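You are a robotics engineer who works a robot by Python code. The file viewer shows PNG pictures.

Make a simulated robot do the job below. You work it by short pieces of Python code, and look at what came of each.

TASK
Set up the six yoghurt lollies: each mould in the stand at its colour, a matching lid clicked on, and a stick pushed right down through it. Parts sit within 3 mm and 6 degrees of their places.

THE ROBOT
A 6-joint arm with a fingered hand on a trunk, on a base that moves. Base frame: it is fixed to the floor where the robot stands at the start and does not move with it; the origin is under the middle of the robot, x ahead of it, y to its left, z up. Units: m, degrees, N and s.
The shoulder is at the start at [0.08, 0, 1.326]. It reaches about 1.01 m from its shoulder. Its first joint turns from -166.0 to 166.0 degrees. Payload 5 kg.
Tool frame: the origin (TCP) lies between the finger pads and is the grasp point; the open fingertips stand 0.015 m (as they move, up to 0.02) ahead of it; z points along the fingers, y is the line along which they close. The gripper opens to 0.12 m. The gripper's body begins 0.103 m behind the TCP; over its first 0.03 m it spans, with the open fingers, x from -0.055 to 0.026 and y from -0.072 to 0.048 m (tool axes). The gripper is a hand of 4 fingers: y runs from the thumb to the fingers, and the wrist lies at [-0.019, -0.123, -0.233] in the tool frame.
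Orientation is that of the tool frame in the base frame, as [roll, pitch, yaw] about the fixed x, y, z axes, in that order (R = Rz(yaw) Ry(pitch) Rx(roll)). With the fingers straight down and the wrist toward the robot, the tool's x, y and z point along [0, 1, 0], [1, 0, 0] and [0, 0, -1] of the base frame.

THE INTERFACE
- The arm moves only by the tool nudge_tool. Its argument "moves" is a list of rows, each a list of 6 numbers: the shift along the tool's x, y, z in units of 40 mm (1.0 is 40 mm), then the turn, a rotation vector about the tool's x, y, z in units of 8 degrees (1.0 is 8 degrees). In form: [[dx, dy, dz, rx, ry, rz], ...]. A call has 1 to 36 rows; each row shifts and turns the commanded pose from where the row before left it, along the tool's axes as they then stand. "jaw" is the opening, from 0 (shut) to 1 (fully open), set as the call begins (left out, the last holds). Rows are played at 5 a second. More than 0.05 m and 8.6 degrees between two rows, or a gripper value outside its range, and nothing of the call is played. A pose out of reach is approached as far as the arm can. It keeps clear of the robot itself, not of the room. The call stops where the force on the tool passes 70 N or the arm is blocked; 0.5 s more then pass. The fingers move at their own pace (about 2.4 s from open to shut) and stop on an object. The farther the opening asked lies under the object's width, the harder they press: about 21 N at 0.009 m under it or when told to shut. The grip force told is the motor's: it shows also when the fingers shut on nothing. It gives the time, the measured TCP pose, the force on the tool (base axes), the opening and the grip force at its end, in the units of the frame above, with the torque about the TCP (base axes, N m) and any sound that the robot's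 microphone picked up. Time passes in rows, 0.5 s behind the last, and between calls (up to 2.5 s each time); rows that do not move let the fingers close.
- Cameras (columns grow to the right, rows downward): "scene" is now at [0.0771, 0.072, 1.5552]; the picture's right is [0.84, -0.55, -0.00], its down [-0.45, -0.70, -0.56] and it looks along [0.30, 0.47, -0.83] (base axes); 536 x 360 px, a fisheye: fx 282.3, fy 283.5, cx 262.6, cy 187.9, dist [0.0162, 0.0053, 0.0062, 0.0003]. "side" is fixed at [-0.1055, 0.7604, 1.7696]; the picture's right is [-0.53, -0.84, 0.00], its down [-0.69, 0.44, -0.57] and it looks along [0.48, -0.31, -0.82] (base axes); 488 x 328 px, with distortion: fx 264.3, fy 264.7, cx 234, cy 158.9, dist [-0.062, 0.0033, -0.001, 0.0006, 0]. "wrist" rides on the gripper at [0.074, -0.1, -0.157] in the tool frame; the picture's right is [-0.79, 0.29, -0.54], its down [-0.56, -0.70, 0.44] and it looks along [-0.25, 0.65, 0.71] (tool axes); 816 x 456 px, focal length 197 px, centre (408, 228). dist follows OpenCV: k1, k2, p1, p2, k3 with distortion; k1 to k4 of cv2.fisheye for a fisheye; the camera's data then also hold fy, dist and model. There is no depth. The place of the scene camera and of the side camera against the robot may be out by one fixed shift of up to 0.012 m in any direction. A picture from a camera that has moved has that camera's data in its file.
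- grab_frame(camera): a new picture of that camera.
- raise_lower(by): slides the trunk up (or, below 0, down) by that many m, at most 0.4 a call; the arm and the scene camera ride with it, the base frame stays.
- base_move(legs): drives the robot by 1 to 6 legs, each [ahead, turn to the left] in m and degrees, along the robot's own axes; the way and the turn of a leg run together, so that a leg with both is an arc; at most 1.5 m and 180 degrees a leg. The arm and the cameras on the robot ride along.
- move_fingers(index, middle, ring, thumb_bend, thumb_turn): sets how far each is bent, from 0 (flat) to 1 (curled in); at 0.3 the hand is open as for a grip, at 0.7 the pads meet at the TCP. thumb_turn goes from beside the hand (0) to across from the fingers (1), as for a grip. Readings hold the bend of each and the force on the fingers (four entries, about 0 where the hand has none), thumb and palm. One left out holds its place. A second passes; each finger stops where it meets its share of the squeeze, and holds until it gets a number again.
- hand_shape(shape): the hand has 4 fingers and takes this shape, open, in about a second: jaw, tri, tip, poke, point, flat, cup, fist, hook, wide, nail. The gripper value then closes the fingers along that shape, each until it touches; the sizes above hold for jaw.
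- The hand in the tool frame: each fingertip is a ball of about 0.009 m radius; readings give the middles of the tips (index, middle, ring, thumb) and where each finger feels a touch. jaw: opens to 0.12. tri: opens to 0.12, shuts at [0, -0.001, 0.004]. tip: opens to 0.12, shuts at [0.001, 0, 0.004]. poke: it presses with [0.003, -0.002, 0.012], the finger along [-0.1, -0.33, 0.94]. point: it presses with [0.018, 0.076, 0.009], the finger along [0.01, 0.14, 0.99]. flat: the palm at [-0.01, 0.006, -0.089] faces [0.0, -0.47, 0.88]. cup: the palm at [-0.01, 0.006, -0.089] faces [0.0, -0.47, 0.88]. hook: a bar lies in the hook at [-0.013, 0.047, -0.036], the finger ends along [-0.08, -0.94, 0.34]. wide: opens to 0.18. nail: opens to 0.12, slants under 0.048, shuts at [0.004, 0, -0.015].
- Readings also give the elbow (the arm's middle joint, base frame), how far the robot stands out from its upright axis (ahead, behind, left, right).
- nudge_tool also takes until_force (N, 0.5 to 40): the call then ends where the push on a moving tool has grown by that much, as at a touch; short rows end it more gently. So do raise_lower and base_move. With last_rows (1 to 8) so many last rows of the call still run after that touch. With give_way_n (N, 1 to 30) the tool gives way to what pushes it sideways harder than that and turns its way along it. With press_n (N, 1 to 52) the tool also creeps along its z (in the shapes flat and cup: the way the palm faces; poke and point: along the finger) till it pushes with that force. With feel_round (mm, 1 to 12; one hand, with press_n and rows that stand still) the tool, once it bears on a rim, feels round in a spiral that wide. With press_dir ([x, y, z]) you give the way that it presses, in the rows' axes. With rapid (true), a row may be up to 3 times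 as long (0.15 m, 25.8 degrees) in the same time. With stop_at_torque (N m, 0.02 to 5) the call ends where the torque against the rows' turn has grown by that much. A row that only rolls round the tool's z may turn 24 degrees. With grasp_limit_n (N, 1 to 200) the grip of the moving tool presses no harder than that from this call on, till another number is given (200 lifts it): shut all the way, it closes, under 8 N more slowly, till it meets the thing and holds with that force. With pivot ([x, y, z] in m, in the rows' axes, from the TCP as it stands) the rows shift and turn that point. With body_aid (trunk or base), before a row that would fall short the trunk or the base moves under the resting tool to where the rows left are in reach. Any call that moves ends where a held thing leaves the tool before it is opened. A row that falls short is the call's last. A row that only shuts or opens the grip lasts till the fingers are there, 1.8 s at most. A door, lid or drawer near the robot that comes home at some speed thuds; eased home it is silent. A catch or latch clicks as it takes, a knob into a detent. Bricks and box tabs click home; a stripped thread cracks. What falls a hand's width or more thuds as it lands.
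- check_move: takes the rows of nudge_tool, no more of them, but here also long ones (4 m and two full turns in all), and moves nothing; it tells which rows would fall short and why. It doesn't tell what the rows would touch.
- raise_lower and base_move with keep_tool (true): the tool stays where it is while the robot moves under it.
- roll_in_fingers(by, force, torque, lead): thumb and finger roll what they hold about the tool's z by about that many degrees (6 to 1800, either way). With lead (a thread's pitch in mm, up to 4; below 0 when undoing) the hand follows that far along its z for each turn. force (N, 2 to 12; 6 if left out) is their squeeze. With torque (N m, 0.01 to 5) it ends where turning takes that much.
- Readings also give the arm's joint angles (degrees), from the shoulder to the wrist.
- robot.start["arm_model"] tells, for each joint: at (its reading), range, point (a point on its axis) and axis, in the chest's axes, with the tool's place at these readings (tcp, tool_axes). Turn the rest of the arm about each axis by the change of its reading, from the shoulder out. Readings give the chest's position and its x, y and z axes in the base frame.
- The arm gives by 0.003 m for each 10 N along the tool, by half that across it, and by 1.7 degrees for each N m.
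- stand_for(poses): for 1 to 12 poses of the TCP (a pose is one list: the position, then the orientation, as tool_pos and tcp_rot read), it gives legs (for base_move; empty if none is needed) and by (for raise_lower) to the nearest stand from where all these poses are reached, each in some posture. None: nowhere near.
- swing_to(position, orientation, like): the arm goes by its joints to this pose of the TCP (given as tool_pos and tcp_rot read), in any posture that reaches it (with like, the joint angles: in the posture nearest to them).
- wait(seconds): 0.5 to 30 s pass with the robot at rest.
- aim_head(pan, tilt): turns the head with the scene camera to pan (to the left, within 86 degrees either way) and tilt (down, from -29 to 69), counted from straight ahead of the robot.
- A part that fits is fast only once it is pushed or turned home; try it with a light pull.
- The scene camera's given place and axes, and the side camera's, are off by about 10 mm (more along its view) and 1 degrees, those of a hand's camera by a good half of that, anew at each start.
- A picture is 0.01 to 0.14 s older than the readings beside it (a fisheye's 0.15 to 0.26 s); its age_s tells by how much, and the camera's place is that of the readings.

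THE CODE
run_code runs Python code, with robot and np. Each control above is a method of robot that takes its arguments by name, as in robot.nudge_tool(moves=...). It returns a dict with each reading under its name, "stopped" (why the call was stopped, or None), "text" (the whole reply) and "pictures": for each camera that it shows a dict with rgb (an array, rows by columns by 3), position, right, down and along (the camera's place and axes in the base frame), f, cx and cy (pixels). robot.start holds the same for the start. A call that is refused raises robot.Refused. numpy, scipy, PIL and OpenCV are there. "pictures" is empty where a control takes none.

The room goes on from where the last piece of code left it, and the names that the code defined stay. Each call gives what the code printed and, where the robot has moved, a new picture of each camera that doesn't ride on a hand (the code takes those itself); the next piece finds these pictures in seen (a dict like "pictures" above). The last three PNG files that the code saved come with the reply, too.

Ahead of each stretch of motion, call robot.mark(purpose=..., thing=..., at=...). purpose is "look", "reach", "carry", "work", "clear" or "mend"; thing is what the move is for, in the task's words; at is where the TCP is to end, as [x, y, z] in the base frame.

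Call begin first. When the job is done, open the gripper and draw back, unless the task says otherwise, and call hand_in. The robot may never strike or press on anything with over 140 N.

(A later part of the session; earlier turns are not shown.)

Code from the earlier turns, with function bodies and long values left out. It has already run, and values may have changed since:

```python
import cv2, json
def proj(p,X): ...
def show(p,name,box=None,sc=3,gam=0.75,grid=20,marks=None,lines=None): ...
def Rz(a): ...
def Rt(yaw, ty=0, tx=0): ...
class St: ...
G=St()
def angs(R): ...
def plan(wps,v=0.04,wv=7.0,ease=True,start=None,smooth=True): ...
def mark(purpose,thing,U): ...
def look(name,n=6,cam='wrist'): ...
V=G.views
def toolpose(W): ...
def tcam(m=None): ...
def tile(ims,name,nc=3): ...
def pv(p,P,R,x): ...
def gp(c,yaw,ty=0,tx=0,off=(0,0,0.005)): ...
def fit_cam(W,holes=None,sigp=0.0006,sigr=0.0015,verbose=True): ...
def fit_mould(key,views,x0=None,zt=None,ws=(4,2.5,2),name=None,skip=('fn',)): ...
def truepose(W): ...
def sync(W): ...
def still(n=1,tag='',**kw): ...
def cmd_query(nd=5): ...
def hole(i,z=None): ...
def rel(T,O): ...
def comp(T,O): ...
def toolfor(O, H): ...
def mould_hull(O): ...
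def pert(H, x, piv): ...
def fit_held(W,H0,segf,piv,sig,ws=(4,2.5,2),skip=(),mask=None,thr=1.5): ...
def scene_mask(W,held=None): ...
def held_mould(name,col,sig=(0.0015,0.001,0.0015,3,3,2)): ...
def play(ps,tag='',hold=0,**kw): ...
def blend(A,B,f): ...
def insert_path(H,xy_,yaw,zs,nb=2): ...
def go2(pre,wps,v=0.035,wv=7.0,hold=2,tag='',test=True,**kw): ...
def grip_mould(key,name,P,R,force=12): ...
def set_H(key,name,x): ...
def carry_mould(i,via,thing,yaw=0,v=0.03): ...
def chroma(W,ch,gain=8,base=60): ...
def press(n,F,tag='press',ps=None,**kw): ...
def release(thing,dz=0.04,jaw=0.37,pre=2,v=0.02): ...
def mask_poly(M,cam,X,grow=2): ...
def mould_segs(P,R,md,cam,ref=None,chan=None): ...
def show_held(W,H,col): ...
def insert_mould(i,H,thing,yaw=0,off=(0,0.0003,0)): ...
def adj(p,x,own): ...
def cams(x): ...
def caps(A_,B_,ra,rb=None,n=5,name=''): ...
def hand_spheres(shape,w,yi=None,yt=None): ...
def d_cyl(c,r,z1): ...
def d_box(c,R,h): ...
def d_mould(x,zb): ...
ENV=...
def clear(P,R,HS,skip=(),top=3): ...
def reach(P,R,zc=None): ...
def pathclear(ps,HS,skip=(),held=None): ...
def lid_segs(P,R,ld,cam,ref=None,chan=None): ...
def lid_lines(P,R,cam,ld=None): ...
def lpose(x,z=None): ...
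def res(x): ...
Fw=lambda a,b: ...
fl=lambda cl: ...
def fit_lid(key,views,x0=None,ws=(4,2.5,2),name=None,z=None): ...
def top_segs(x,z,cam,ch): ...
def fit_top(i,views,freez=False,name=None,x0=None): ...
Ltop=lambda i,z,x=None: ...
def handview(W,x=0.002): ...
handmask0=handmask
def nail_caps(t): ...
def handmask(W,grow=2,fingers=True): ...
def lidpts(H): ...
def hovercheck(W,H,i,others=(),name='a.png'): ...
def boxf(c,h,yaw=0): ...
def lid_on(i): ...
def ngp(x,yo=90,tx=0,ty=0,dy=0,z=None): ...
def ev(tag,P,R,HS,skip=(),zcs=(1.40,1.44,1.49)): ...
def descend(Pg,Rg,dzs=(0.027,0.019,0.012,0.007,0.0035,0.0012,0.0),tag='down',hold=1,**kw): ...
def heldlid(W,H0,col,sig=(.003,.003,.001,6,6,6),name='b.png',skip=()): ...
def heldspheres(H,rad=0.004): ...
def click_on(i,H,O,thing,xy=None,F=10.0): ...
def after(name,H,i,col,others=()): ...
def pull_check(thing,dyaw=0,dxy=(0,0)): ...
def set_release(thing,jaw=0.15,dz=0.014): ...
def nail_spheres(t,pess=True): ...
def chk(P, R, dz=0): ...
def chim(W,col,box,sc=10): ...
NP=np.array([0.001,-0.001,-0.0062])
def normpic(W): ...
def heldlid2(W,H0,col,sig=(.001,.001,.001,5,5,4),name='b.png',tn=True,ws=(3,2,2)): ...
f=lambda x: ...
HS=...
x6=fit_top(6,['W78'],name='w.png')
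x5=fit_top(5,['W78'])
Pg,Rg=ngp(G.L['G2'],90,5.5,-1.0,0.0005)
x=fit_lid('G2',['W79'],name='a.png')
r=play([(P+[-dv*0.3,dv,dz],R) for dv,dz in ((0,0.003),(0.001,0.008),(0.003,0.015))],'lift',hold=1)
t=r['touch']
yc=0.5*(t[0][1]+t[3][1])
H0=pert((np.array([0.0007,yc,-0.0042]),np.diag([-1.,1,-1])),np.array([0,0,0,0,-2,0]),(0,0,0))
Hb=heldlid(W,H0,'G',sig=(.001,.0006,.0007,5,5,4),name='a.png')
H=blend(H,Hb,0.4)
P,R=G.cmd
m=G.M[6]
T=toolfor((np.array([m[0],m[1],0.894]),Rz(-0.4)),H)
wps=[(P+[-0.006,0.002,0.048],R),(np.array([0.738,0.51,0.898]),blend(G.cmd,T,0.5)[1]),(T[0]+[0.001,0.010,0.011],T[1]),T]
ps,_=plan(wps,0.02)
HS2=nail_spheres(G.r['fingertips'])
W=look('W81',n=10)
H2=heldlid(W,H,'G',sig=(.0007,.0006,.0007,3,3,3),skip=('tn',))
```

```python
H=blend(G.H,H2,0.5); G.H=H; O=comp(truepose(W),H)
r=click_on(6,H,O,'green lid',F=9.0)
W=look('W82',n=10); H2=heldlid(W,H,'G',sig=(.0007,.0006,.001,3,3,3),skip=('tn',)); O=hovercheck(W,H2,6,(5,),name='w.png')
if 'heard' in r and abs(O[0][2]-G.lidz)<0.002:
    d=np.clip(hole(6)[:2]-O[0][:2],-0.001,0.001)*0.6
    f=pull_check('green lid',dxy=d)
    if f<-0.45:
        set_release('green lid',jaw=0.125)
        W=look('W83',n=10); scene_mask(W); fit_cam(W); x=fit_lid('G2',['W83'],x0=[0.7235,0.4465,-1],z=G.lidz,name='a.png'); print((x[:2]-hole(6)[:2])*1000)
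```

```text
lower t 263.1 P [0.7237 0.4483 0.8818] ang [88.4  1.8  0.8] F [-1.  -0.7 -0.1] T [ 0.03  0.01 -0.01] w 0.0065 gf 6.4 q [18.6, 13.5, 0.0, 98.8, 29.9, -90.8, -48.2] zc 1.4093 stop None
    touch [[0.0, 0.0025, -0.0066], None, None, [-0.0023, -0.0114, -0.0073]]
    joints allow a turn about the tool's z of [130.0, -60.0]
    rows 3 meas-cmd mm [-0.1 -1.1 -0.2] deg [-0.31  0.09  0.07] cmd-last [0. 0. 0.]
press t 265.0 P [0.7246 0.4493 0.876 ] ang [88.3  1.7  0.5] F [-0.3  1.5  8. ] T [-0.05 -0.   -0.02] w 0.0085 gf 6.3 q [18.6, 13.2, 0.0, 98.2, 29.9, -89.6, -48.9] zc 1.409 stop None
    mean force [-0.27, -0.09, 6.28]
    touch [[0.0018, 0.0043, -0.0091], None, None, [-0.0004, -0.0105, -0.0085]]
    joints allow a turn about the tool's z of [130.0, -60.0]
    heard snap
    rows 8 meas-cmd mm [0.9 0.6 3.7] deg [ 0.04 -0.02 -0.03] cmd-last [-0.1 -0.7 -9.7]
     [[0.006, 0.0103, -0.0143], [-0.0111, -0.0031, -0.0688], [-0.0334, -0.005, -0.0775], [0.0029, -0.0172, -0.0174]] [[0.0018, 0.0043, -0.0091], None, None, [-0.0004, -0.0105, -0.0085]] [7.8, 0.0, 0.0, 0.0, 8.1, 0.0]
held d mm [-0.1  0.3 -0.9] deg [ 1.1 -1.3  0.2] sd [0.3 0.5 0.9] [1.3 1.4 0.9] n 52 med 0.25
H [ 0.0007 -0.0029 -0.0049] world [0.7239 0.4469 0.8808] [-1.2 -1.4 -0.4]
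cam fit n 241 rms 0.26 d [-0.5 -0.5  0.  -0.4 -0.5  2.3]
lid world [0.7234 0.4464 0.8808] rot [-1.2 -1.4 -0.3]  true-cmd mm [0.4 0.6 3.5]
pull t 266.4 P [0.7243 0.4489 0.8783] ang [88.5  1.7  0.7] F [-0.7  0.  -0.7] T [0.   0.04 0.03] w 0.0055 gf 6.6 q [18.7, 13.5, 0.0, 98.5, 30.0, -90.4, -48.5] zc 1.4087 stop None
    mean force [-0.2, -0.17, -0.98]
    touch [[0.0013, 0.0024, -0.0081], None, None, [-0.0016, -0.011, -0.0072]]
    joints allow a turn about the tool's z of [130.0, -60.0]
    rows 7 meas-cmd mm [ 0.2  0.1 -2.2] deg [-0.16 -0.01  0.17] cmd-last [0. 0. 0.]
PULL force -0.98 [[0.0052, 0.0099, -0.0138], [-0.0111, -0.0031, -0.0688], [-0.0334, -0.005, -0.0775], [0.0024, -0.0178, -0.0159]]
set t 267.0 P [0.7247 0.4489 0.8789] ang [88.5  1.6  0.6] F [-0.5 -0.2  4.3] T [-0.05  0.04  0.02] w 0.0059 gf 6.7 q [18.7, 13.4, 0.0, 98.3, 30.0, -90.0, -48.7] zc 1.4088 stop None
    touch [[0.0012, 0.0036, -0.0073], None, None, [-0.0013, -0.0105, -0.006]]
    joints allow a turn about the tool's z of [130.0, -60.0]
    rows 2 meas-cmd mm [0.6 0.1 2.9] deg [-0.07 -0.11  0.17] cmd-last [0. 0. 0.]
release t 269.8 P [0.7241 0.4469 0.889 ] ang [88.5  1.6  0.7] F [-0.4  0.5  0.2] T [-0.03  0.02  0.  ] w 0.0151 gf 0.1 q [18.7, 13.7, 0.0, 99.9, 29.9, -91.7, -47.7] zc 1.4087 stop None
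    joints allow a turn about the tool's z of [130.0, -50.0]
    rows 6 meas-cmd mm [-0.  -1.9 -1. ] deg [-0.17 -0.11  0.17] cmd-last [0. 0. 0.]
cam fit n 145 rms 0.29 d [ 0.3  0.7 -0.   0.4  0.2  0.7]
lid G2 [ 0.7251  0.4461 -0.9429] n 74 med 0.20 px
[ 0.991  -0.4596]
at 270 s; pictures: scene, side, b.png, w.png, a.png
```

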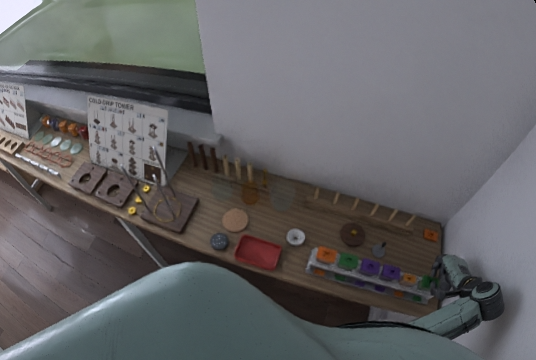

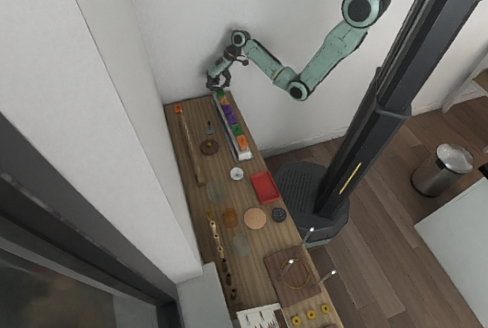

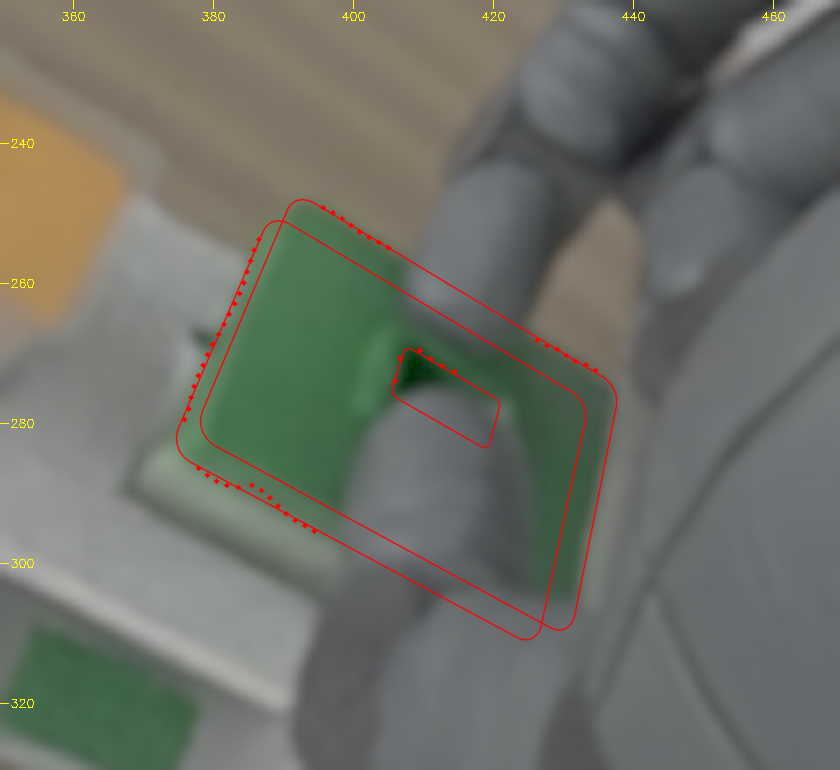

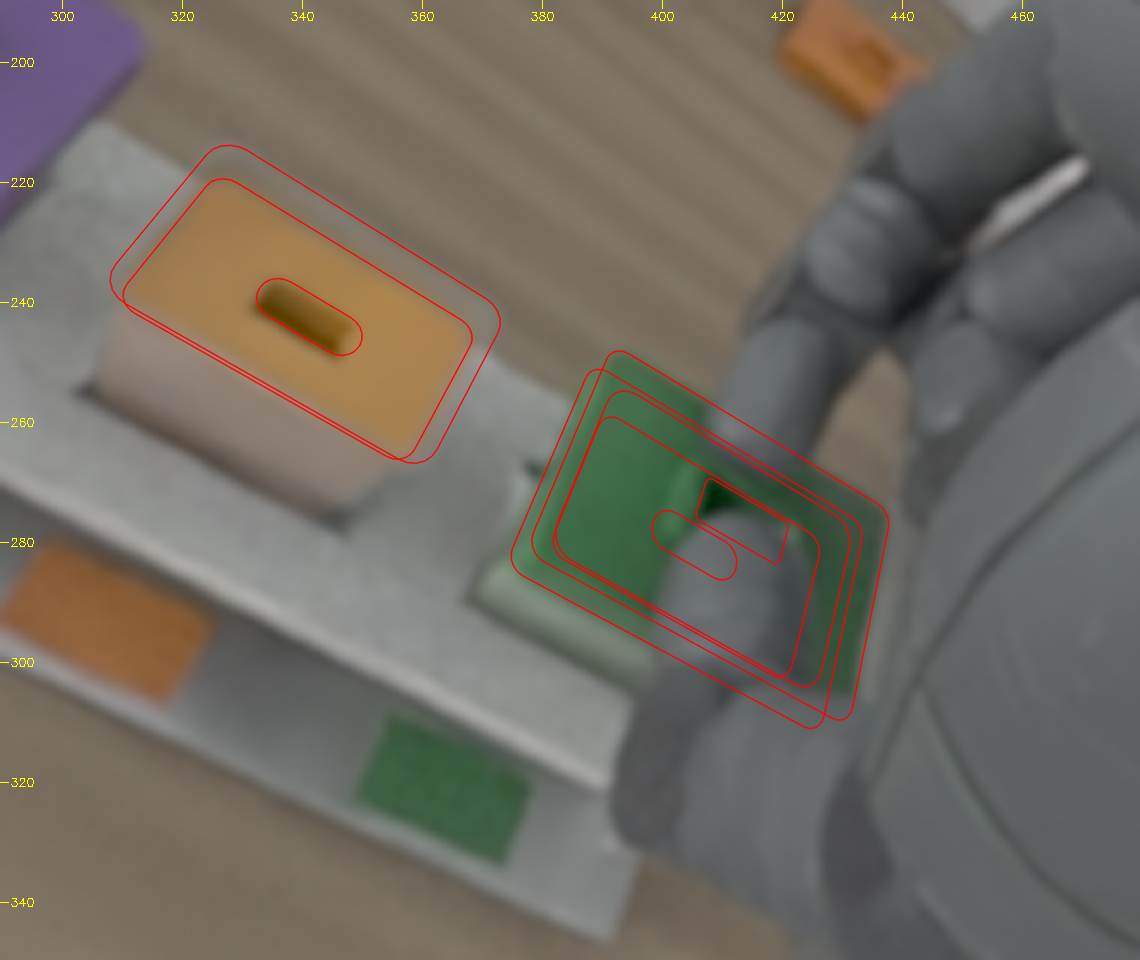

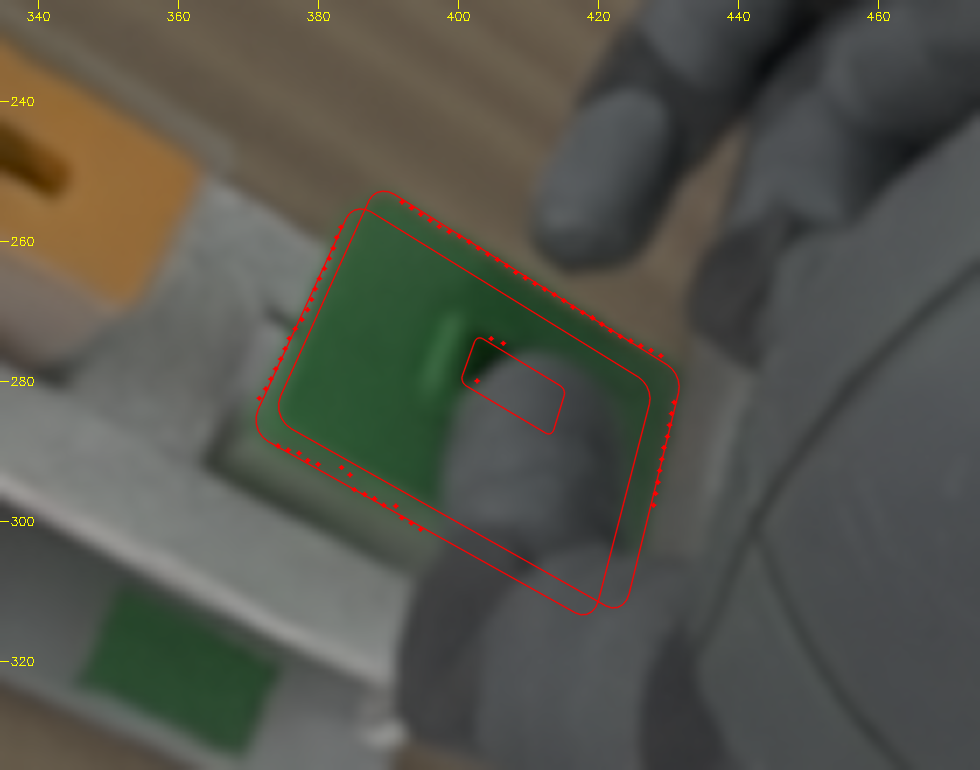

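```python
G.M[6]=x.copy(); del ENV['lG2']; lid_on(6)
x=fit_lid('O2',['W78'],name='w.png'); G.L['O2']=(G.L['O2']+x)/2
HS=nail_spheres(np.array(G.r['fingertips']))
for yo,tx,ty in ((90,-3,-2),(90,-4.5,-2),(88,-4.5,-3)):
    Pg,Rg=ngp(G.L['O2'],yo,tx,ty,-0.0005); print(Pg,clear(Pg,Rg,HS,('lO2',),4),reach(Pg,Rg)[0])
Pg,Rg=ngp(G.L['O2'],89,-4.5,-2.5,-0.0005)
mark('reach','orange lid',Pg)
wps=[(np.array([0.735,0.51,0.893]),blend(G.cmd,(Pg,Rg),0.35)[1]),(np.array([0.755,0.625,0.86]),Rg),(Pg+[-0.003,-0.010,0.028],Rg)]
ps,_=plan(wps,0.03); print(pathclear(ps,HS,skip=('lO2',)))
go2(0,wps,v=0.03,hold=2,tag='reach O2'); print(G.r['fingertips'])
W=look('W84',n=10); print((toolpose(W)[0]-G.cmd[0])*1000)
x=fit_lid('O2',['W84'],name='a.png'); show(W,'b.png',sc=2)
```

```text
lid O2 [ 0.7637  0.6647 -4.4816] n 77 med 0.17 px
[0.7647 0.6657 0.7927] [(np.float64(2.5), 'wallB', 'index'), (np.float64(11.0), 'wallR', 'palm'), (np.float64(71.3), 'rack', 'thumb'), (np.float64(78.9), 'stick6', 'palm')] [  4.  38.  43.  29. -50. -52.]
[0.7647 0.6659 0.7927] [(np.float64(3.5), 'wallB', 'index'), (np.float64(11.2), 'wallR', 'palm'), (np.float64(71.4), 'rack', 'thumb'), (np.float64(78.7), 'stick6', 'palm')] [  4.  37.  44.  31. -50. -53.]
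[0.7649 0.6658 0.7928] [(np.float64(3.3), 'wallB', 'index'), (np.float64(12.2), 'wallR', 'palm'), (np.float64(69.8), 'rack', 'thumb'), (np.float64(76.8), 'stick6', 'palm')] [  3.  36.  46.  28. -49. -49.]
[(11.6, 'col6', 'thumb', 0), (13.4, 'wallB', 'index', 9), (14.7, 'wallR', 'palm', 9), (16.1, 'lid6', 'thumb', 0), (21.1, 'm6', 'thumb', 0)]
reach O2 t 272.3 P [0.7627 0.6547 0.8195] ang [85.4 -2.4 -4.7] F [ 0.2 -0.1 -0.1] T [ 0.01 -0.05 -0.03] w 0.0151 gf 0.0 q [4.3, 33.2, 0.0, 55.6, 27.4, -56.0, -47.5] zc 1.4087 stop None
    mean force [0.59, 0.04, -0.47]
    joints allow a turn about the tool's z of [110.0, -30.0]
    rows 12 meas-cmd mm [ 0.9 -1.1 -1.3] deg [0.21 0.08 0.02] cmd-last [0. 0. 0.]
[[0.0035, 0.017, -0.014], [-0.0109, -0.0037, -0.0556], [-0.0335, -0.0079, -0.0663], [0.0024, -0.0178, -0.0159]]
[ 1.1506  0.0358 -1.1263]
lid O2 [ 0.764   0.6646 -4.4206] n 82 med 0.21 px
at 272 s; pictures: scene, side, w.png, a.png, b.png
```

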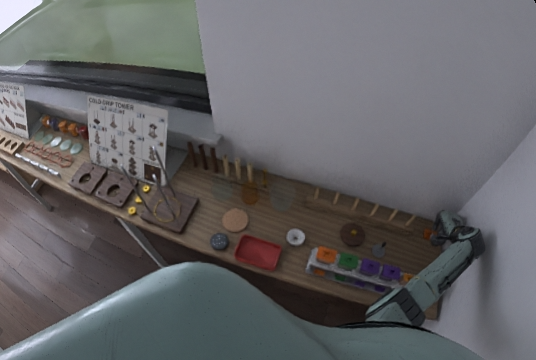

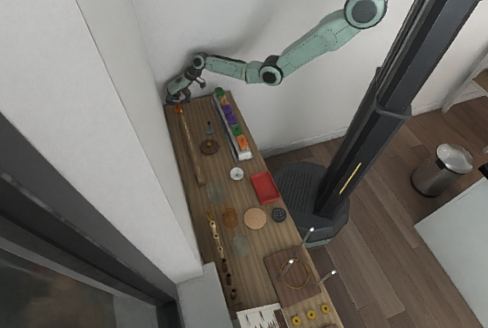

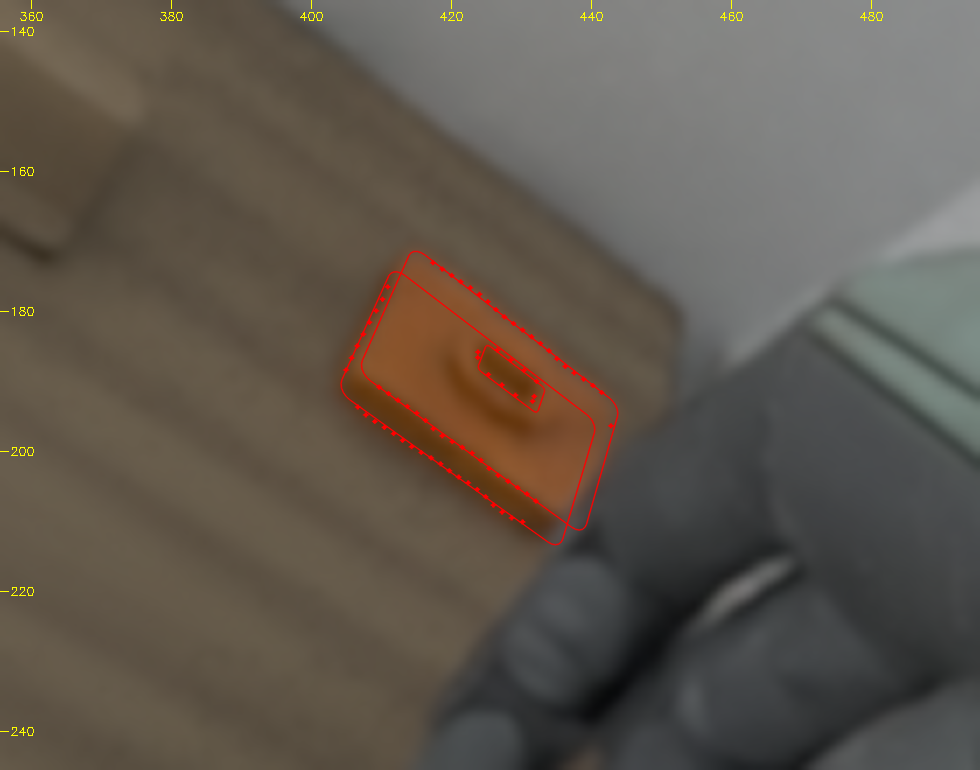

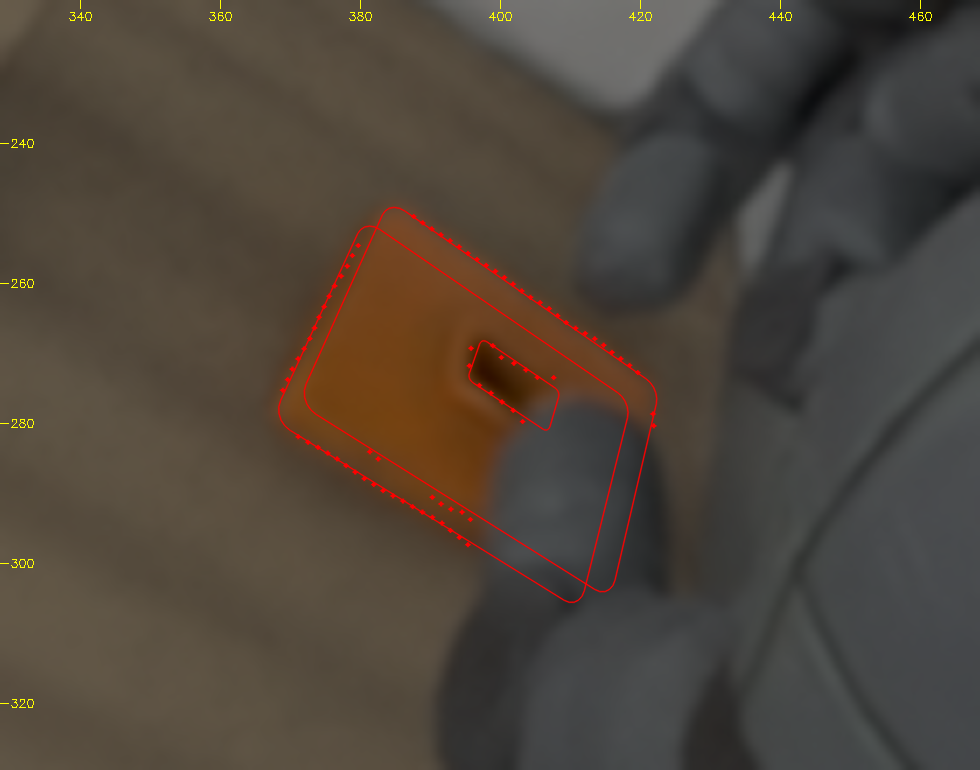

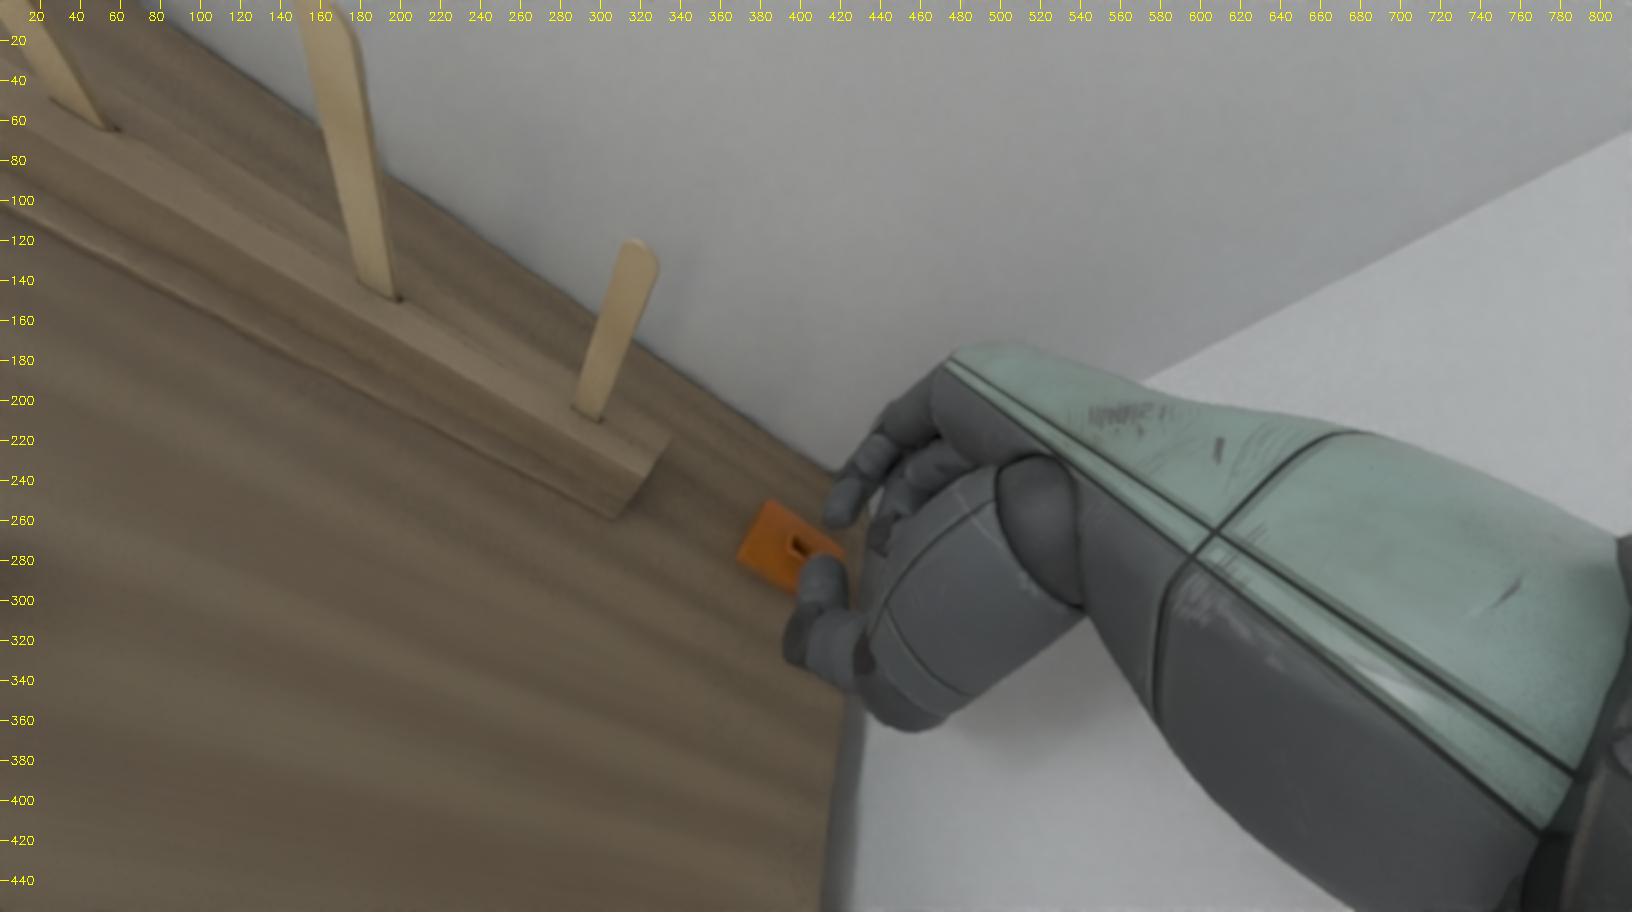

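```python
G.L['O2']=np.array([0.7638,0.6647,-4.3])
Pg,Rg=ngp(G.L['O2'],89.5,-3.5,-1.5,-0.0008); Pg=Pg+[-0.0004,0,0.0002]; print(clear(Pg,Rg,HS,('lO2',),4))
r=descend(Pg,Rg,dzs=(0.023,0.018,0.013,0.009,0.0055,0.003,0.0012,0.0),hold=1,until_force=5)
W=look('W85',n=10); x=fit_lid('O2',['W85'],name='a.png'); print(rel(toolpose(W),lpose(x))[0])
```

```text
[(np.float64(3.3), 'wallB', 'index'), (np.float64(10.1), 'wallR', 'palm'), (np.float64(70.7), 'rack', 'thumb'), (np.float64(79.6), 'stick6', 'palm')]
down t 274.5 P [0.7657 0.6654 0.7936] ang [85.4 -1.6 -3.8] F [-1.   0.7  2. ] T [-0.01  0.01 -0.02] w 0.0152 gf 0.0 q [3.9, 37.3, 0.0, 43.8, 29.5, -50.1, -50.7] zc 1.4087 stop None
    touch [None, None, None, [0.0023, -0.0171, -0.0068]]
    joints allow a turn about the tool's z of [90.0, -20.0]
    rows 9 meas-cmd mm [1.1 0.3 0.7] deg [ 0.29 -0.12  0.21] cmd-last [0. 0. 0.]
    [[0.0035, 0.017, -0.014], [-0.0109, -0.0037, -0.0556], [-0.0335, -0.0079, -0.0663], [0.003, -0.017, -0.0166]] [0.1, 0.1, 0.1, 0.1, 2.0, 0.1]
lid O2 [ 0.7648  0.665  -4.842 ] n 66 med 0.23 px
[ 0.0004  0.0002 -0.0054]
at 275 s; pictures: scene, side, a.png
```

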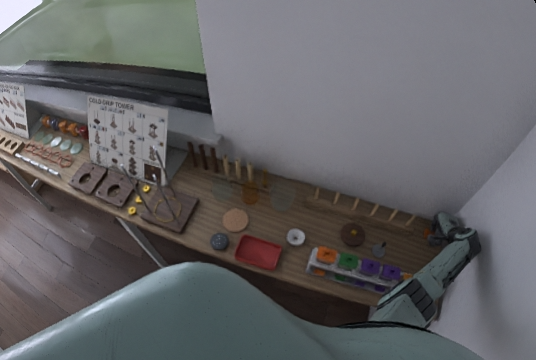

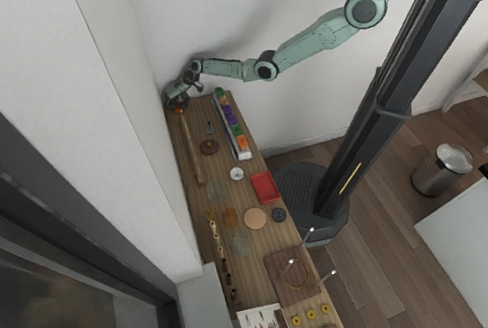

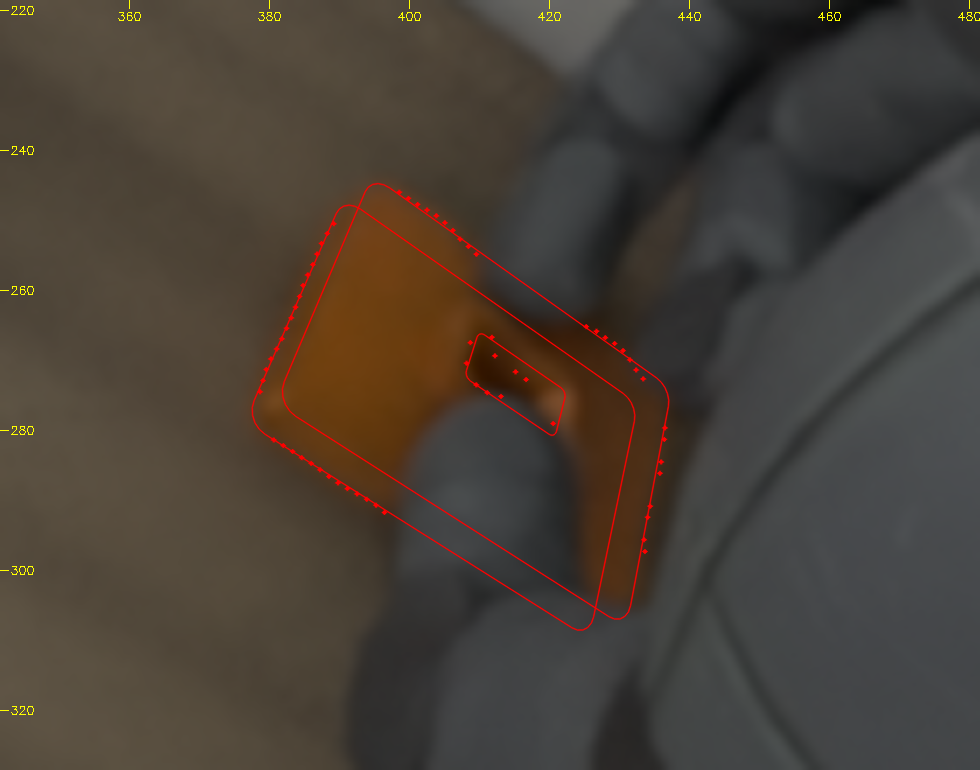

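```python
P,R=G.cmd; a=angs(R); N0=P+R@NP; ps=[]
for dv,dz,tx in ((0,-0.0003,-2.7),(-0.0005,-0.0006,-1.7),(-0.001,-0.0008,-0.8)):
    Rk=Rt(a[0],a[1],tx); ps.append((N0+[0,dv,dz]-Rk@NP,Rk))
r=play(ps,'shut',hold=3,jaw=0.0,grasp_limit_n=6.5); print(r['fingertips'],r['finger forces'])
P,R=G.cmd
mark('carry','orange lid',(hole(5)[0]+0.001,hole(5)[1]+0.002,0.876))
r=play([(P+[-dv*0.5,-dv,dz],R) for dv,dz in ((0,0.003),(0.002,0.008),(0.006,0.015))],'lift',hold=1); print(r['fingertips'],r['finger forces'])
W=look('W86',n=12); t=r['touch']; yc=0.5*(t[0][1]+t[3][1])
H0=pert((np.array([0.0007,yc,-0.0045]),np.diag([-1.,1,-1])),np.array([0,0,0,0,-2,0]),(0,0,0))
H=heldlid2(W,H0,'O',sig=(.001,.0006,.0007,5,5,4)); Hb=heldlid(W,H0,'O',sig=(.001,.0006,.0007,5,5,4),name='a.png')
```

```text
shut t 276.0 P [0.7648 0.6625 0.792 ] ang [85.4 -1.5 -0.9] F [-0.3 -0.7  3.3] T [-0.01  0.01 -0.02] w 0.0093 gf 5.0 q [3.3, 38.9, 0.0, 42.1, 26.5, -51.5, -48.3] zc 1.4087 stop None
    mean force [-0.22, 0.1, 3.1]
    touch [[0.0042, 0.0054, -0.0084], None, None, [0.0012, -0.0078, -0.0102]]
    joints allow a turn about the tool's z of [90.0, -10.0]
    rows 6 meas-cmd mm [ 0.2 -1.4 -0. ] deg [ 0.1  -0.01  0.2 ] cmd-last [0. 0. 0.]
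[[0.0054, 0.0127, -0.0149], [-0.0109, -0.004, -0.0639], [-0.0333, -0.0068, -0.0727], [0.0026, -0.0152, -0.0181]] [5.1, 0.0, 0.0, 0.0, 5.3, 0.0]
lift t 277.2 P [0.7625 0.6592 0.8077] ang [85.4 -1.5 -0.9] F [-0.1 -0.1 -0.6] T [-0.01 -0.02  0.  ] w 0.0078 gf 6.4 q [3.5, 36.8, 0.0, 48.2, 25.3, -55.3, -46.3] zc 1.4087 stop None
    touch [[0.0014, 0.0059, -0.0078], None, None, [0.0006, -0.0085, -0.0081]]
    joints allow a turn about the tool's z of [100.0, -20.0]
    rows 4 meas-cmd mm [0.9 1.3 0.7] deg [ 0.1  -0.01  0.2 ] cmd-last [0. 0. 0.]
[[0.0054, 0.0127, -0.0149], [-0.0111, -0.0028, -0.0679], [-0.0331, -0.0046, -0.0771], [0.003, -0.015, -0.0157]] [5.3, 0.1, 0.0, 0.0, 5.1, 0.0]
H [ 0.0013 -0.0016 -0.0053] d [ 0.6 -0.3 -0.8] [-3.1  1.4 -0.8] world [0.7604 0.6581 0.8124] [ 3.9 -2.2 -3.8] med 0.22
held d mm [-0.3  0.3 -0.7] deg [-0.3 -1.2  1. ] sd [0.3 0.5 0.9] [1.2 1.6 0.9] n 54 med 0.15
H [ 0.0004 -0.001  -0.0052] world [0.7613 0.6586 0.8123] [ 1.  -4.7 -5.6]
at 277 s; pictures: scene, side, b.png, a.png
```

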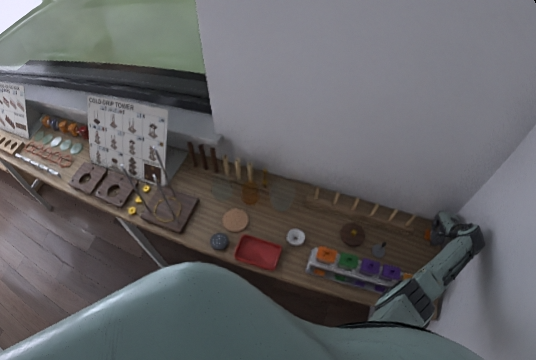

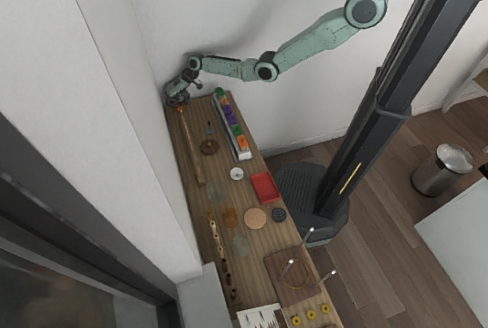

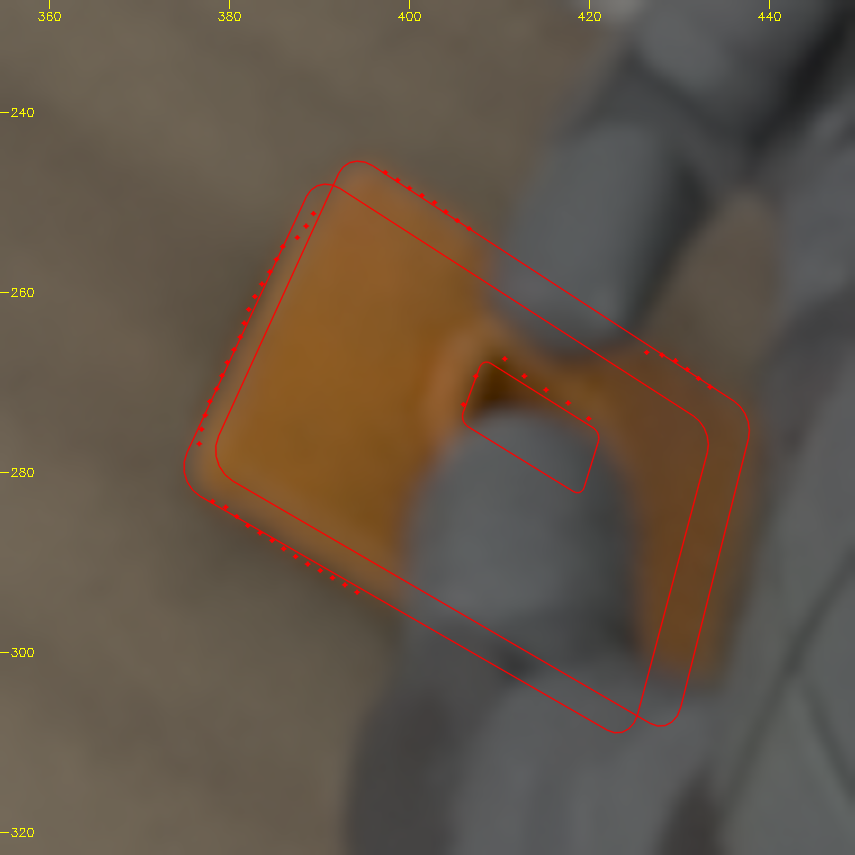

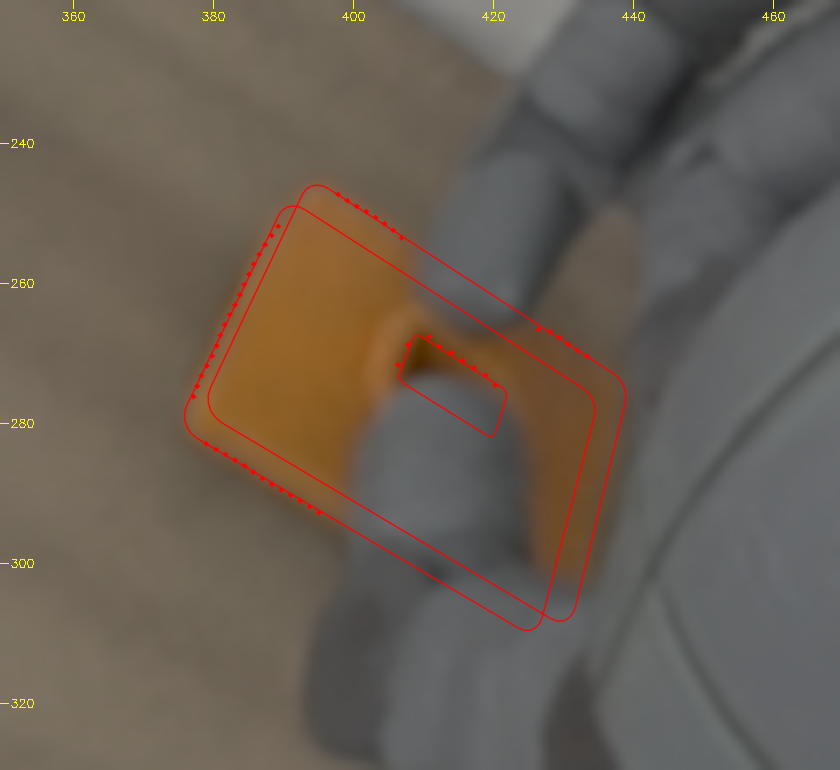

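```python
def handmask(W,grow=2,fingers=True):
    t=W['tips']
    if t[3][2]>-0.008: return handmask0(W,grow,fingers)
    M=np.zeros((456,816),np.uint8); c=tcam()
    left=[(432,318),(437,303),(442,282),(440,265),(445,235)] if t[1][2]<-0.063 else [(432,305),(438,275),(433,265),(445,235)]
    cv2.fillPoly(M,[np.array([(466,180),(495,168),(600,195),(690,210),(816,262),(816,456),(665,456),(590,390),(540,308),(470,342),(447,348),(430,338)]+left+[(465,215)],np.int32)],255)
    for A,B,ra,rb,_ in nail_caps(t):
        for s_ in np.linspace(0,1,12):
            X=A*(1-s_)+B*s_; q=proj(c,X)[0]; dpt=(X-c['position'])@c['along']
            cv2.circle(M,(int(round(q[0])),int(round(q[1]))),int(np.ceil((ra*(1-s_)+rb*s_)*197/dpt*1.05)),255,-1)
    return cv2.dilate(M,np.ones((2*grow+1,2*grow+1),np.uint8))
H=heldlid(V['W86'],Hb,'O',sig=(.001,.0006,.0007,5,5,4),name='w.png'); G.H=H; P,R=G.cmd; m=G.M[5]
T=toolfor((np.array([m[0],m[1],0.8945]),Rz(-0.6)),H); print(T[0],angs(T[1]),chk(T[0]-[0,0,0.022],T[1]))
wps=[(np.array([0.745,0.62,0.85]),R),(np.array([0.695,0.53,0.895]),blend(G.cmd,T,0.6)[1]),(T[0]+[0.005,0.012,0.012],T[1]),T]
ps,_=plan(wps,0.025); HS2=nail_spheres(G.r['fingertips']); print(pathclear(ps,HS2,skip=('lO2',))); print(pathclear(ps,heldspheres(H),skip=('lO2',)))
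go2(0,wps,v=0.025,hold=2,tag='carry'); print(G.r['fingertips'],G.r['finger forces'])
W=look('W87',n=10); H2=heldlid(W,H,'O',sig=(.001,.001,.001,4,4,4),skip=('tn',))
O=hovercheck(W,H2,5,())
```

```text
held d mm [ 0.1 -0.1 -0.3] deg [ 0.3 -0.8  0.3] sd [0.2 0.3 0.5] [1.  0.8 0.5] n 67 med 0.15
H [ 0.0005 -0.0011 -0.0055] world [0.7612 0.6585 0.8126] [ 0.7 -5.5 -5.9]
[0.6553 0.4483 0.889 ] [90.6921  3.9998 -0.0489] ok
[(14.6, 'wallR', 'palm', 0), (16.2, 'wallB', 'index', 0), (18.5, 'm5', 'index', 12), (25.7, 'lid6', 'ring', 12), (31.6, 'col6', 'ring', 12)]
[(9.6, 'm5', 'lid', 12), (12.9, 'lid4', 'lid', 12), (14.3, 'lid6', 'lid', 12), (19.1, 'm4', 'lid', 12), (22.7, 'm6', 'lid', 9)]
carry t 280.3 P [0.6553 0.4481 0.8875] ang [90.6  3.9 -0.2] F [-0.3 -0.2 -0.7] T [-0.01 -0.02  0.01] w 0.0078 gf 6.5 q [14.8, 7.3, 0.0, 107.6, 31.2, -92.7, -44.2] zc 1.4087 stop None
    mean force [-0.18, 0.1, -0.5]
    touch [[-0.0005, 0.0058, -0.0079], None, None, [-0.0009, -0.0078, -0.0083]]
    joints allow a turn about the tool's z of [120.0, -50.0]
    rows 15 meas-cmd mm [-0.  -0.3 -1.5] deg [ 0.15 -0.1  -0.1 ] cmd-last [0. 0. 0.]
[[0.0054, 0.0127, -0.0149], [-0.0111, -0.0028, -0.0679], [-0.0331, -0.0046, -0.0771], [0.003, -0.015, -0.0157]] [5.3, 0.0, 0.1, 0.0, 5.2, 0.0]
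held d mm [ 0.2 -0.1 -0.3] deg [ 0.6 -1.4 -0.7] sd [0.3 0.4 0.6] [1.1 1.  0.6] n 65 med 0.20
H [ 0.0007 -0.0012 -0.0058] world [0.6543 0.4477 0.8926] [-0.4 -1.4  0. ]
cam fit n 236 rms 0.27 d [ 0.5  0.   0.5 -0.3 -0.4 -0.1]
lid world [0.6548 0.4477 0.8931] rot [-0.4 -1.4  0. ]  true-cmd mm [-0.3  0.6 -1.7]
at 280 s; pictures: scene, side, w.png, b.png, a.png
```

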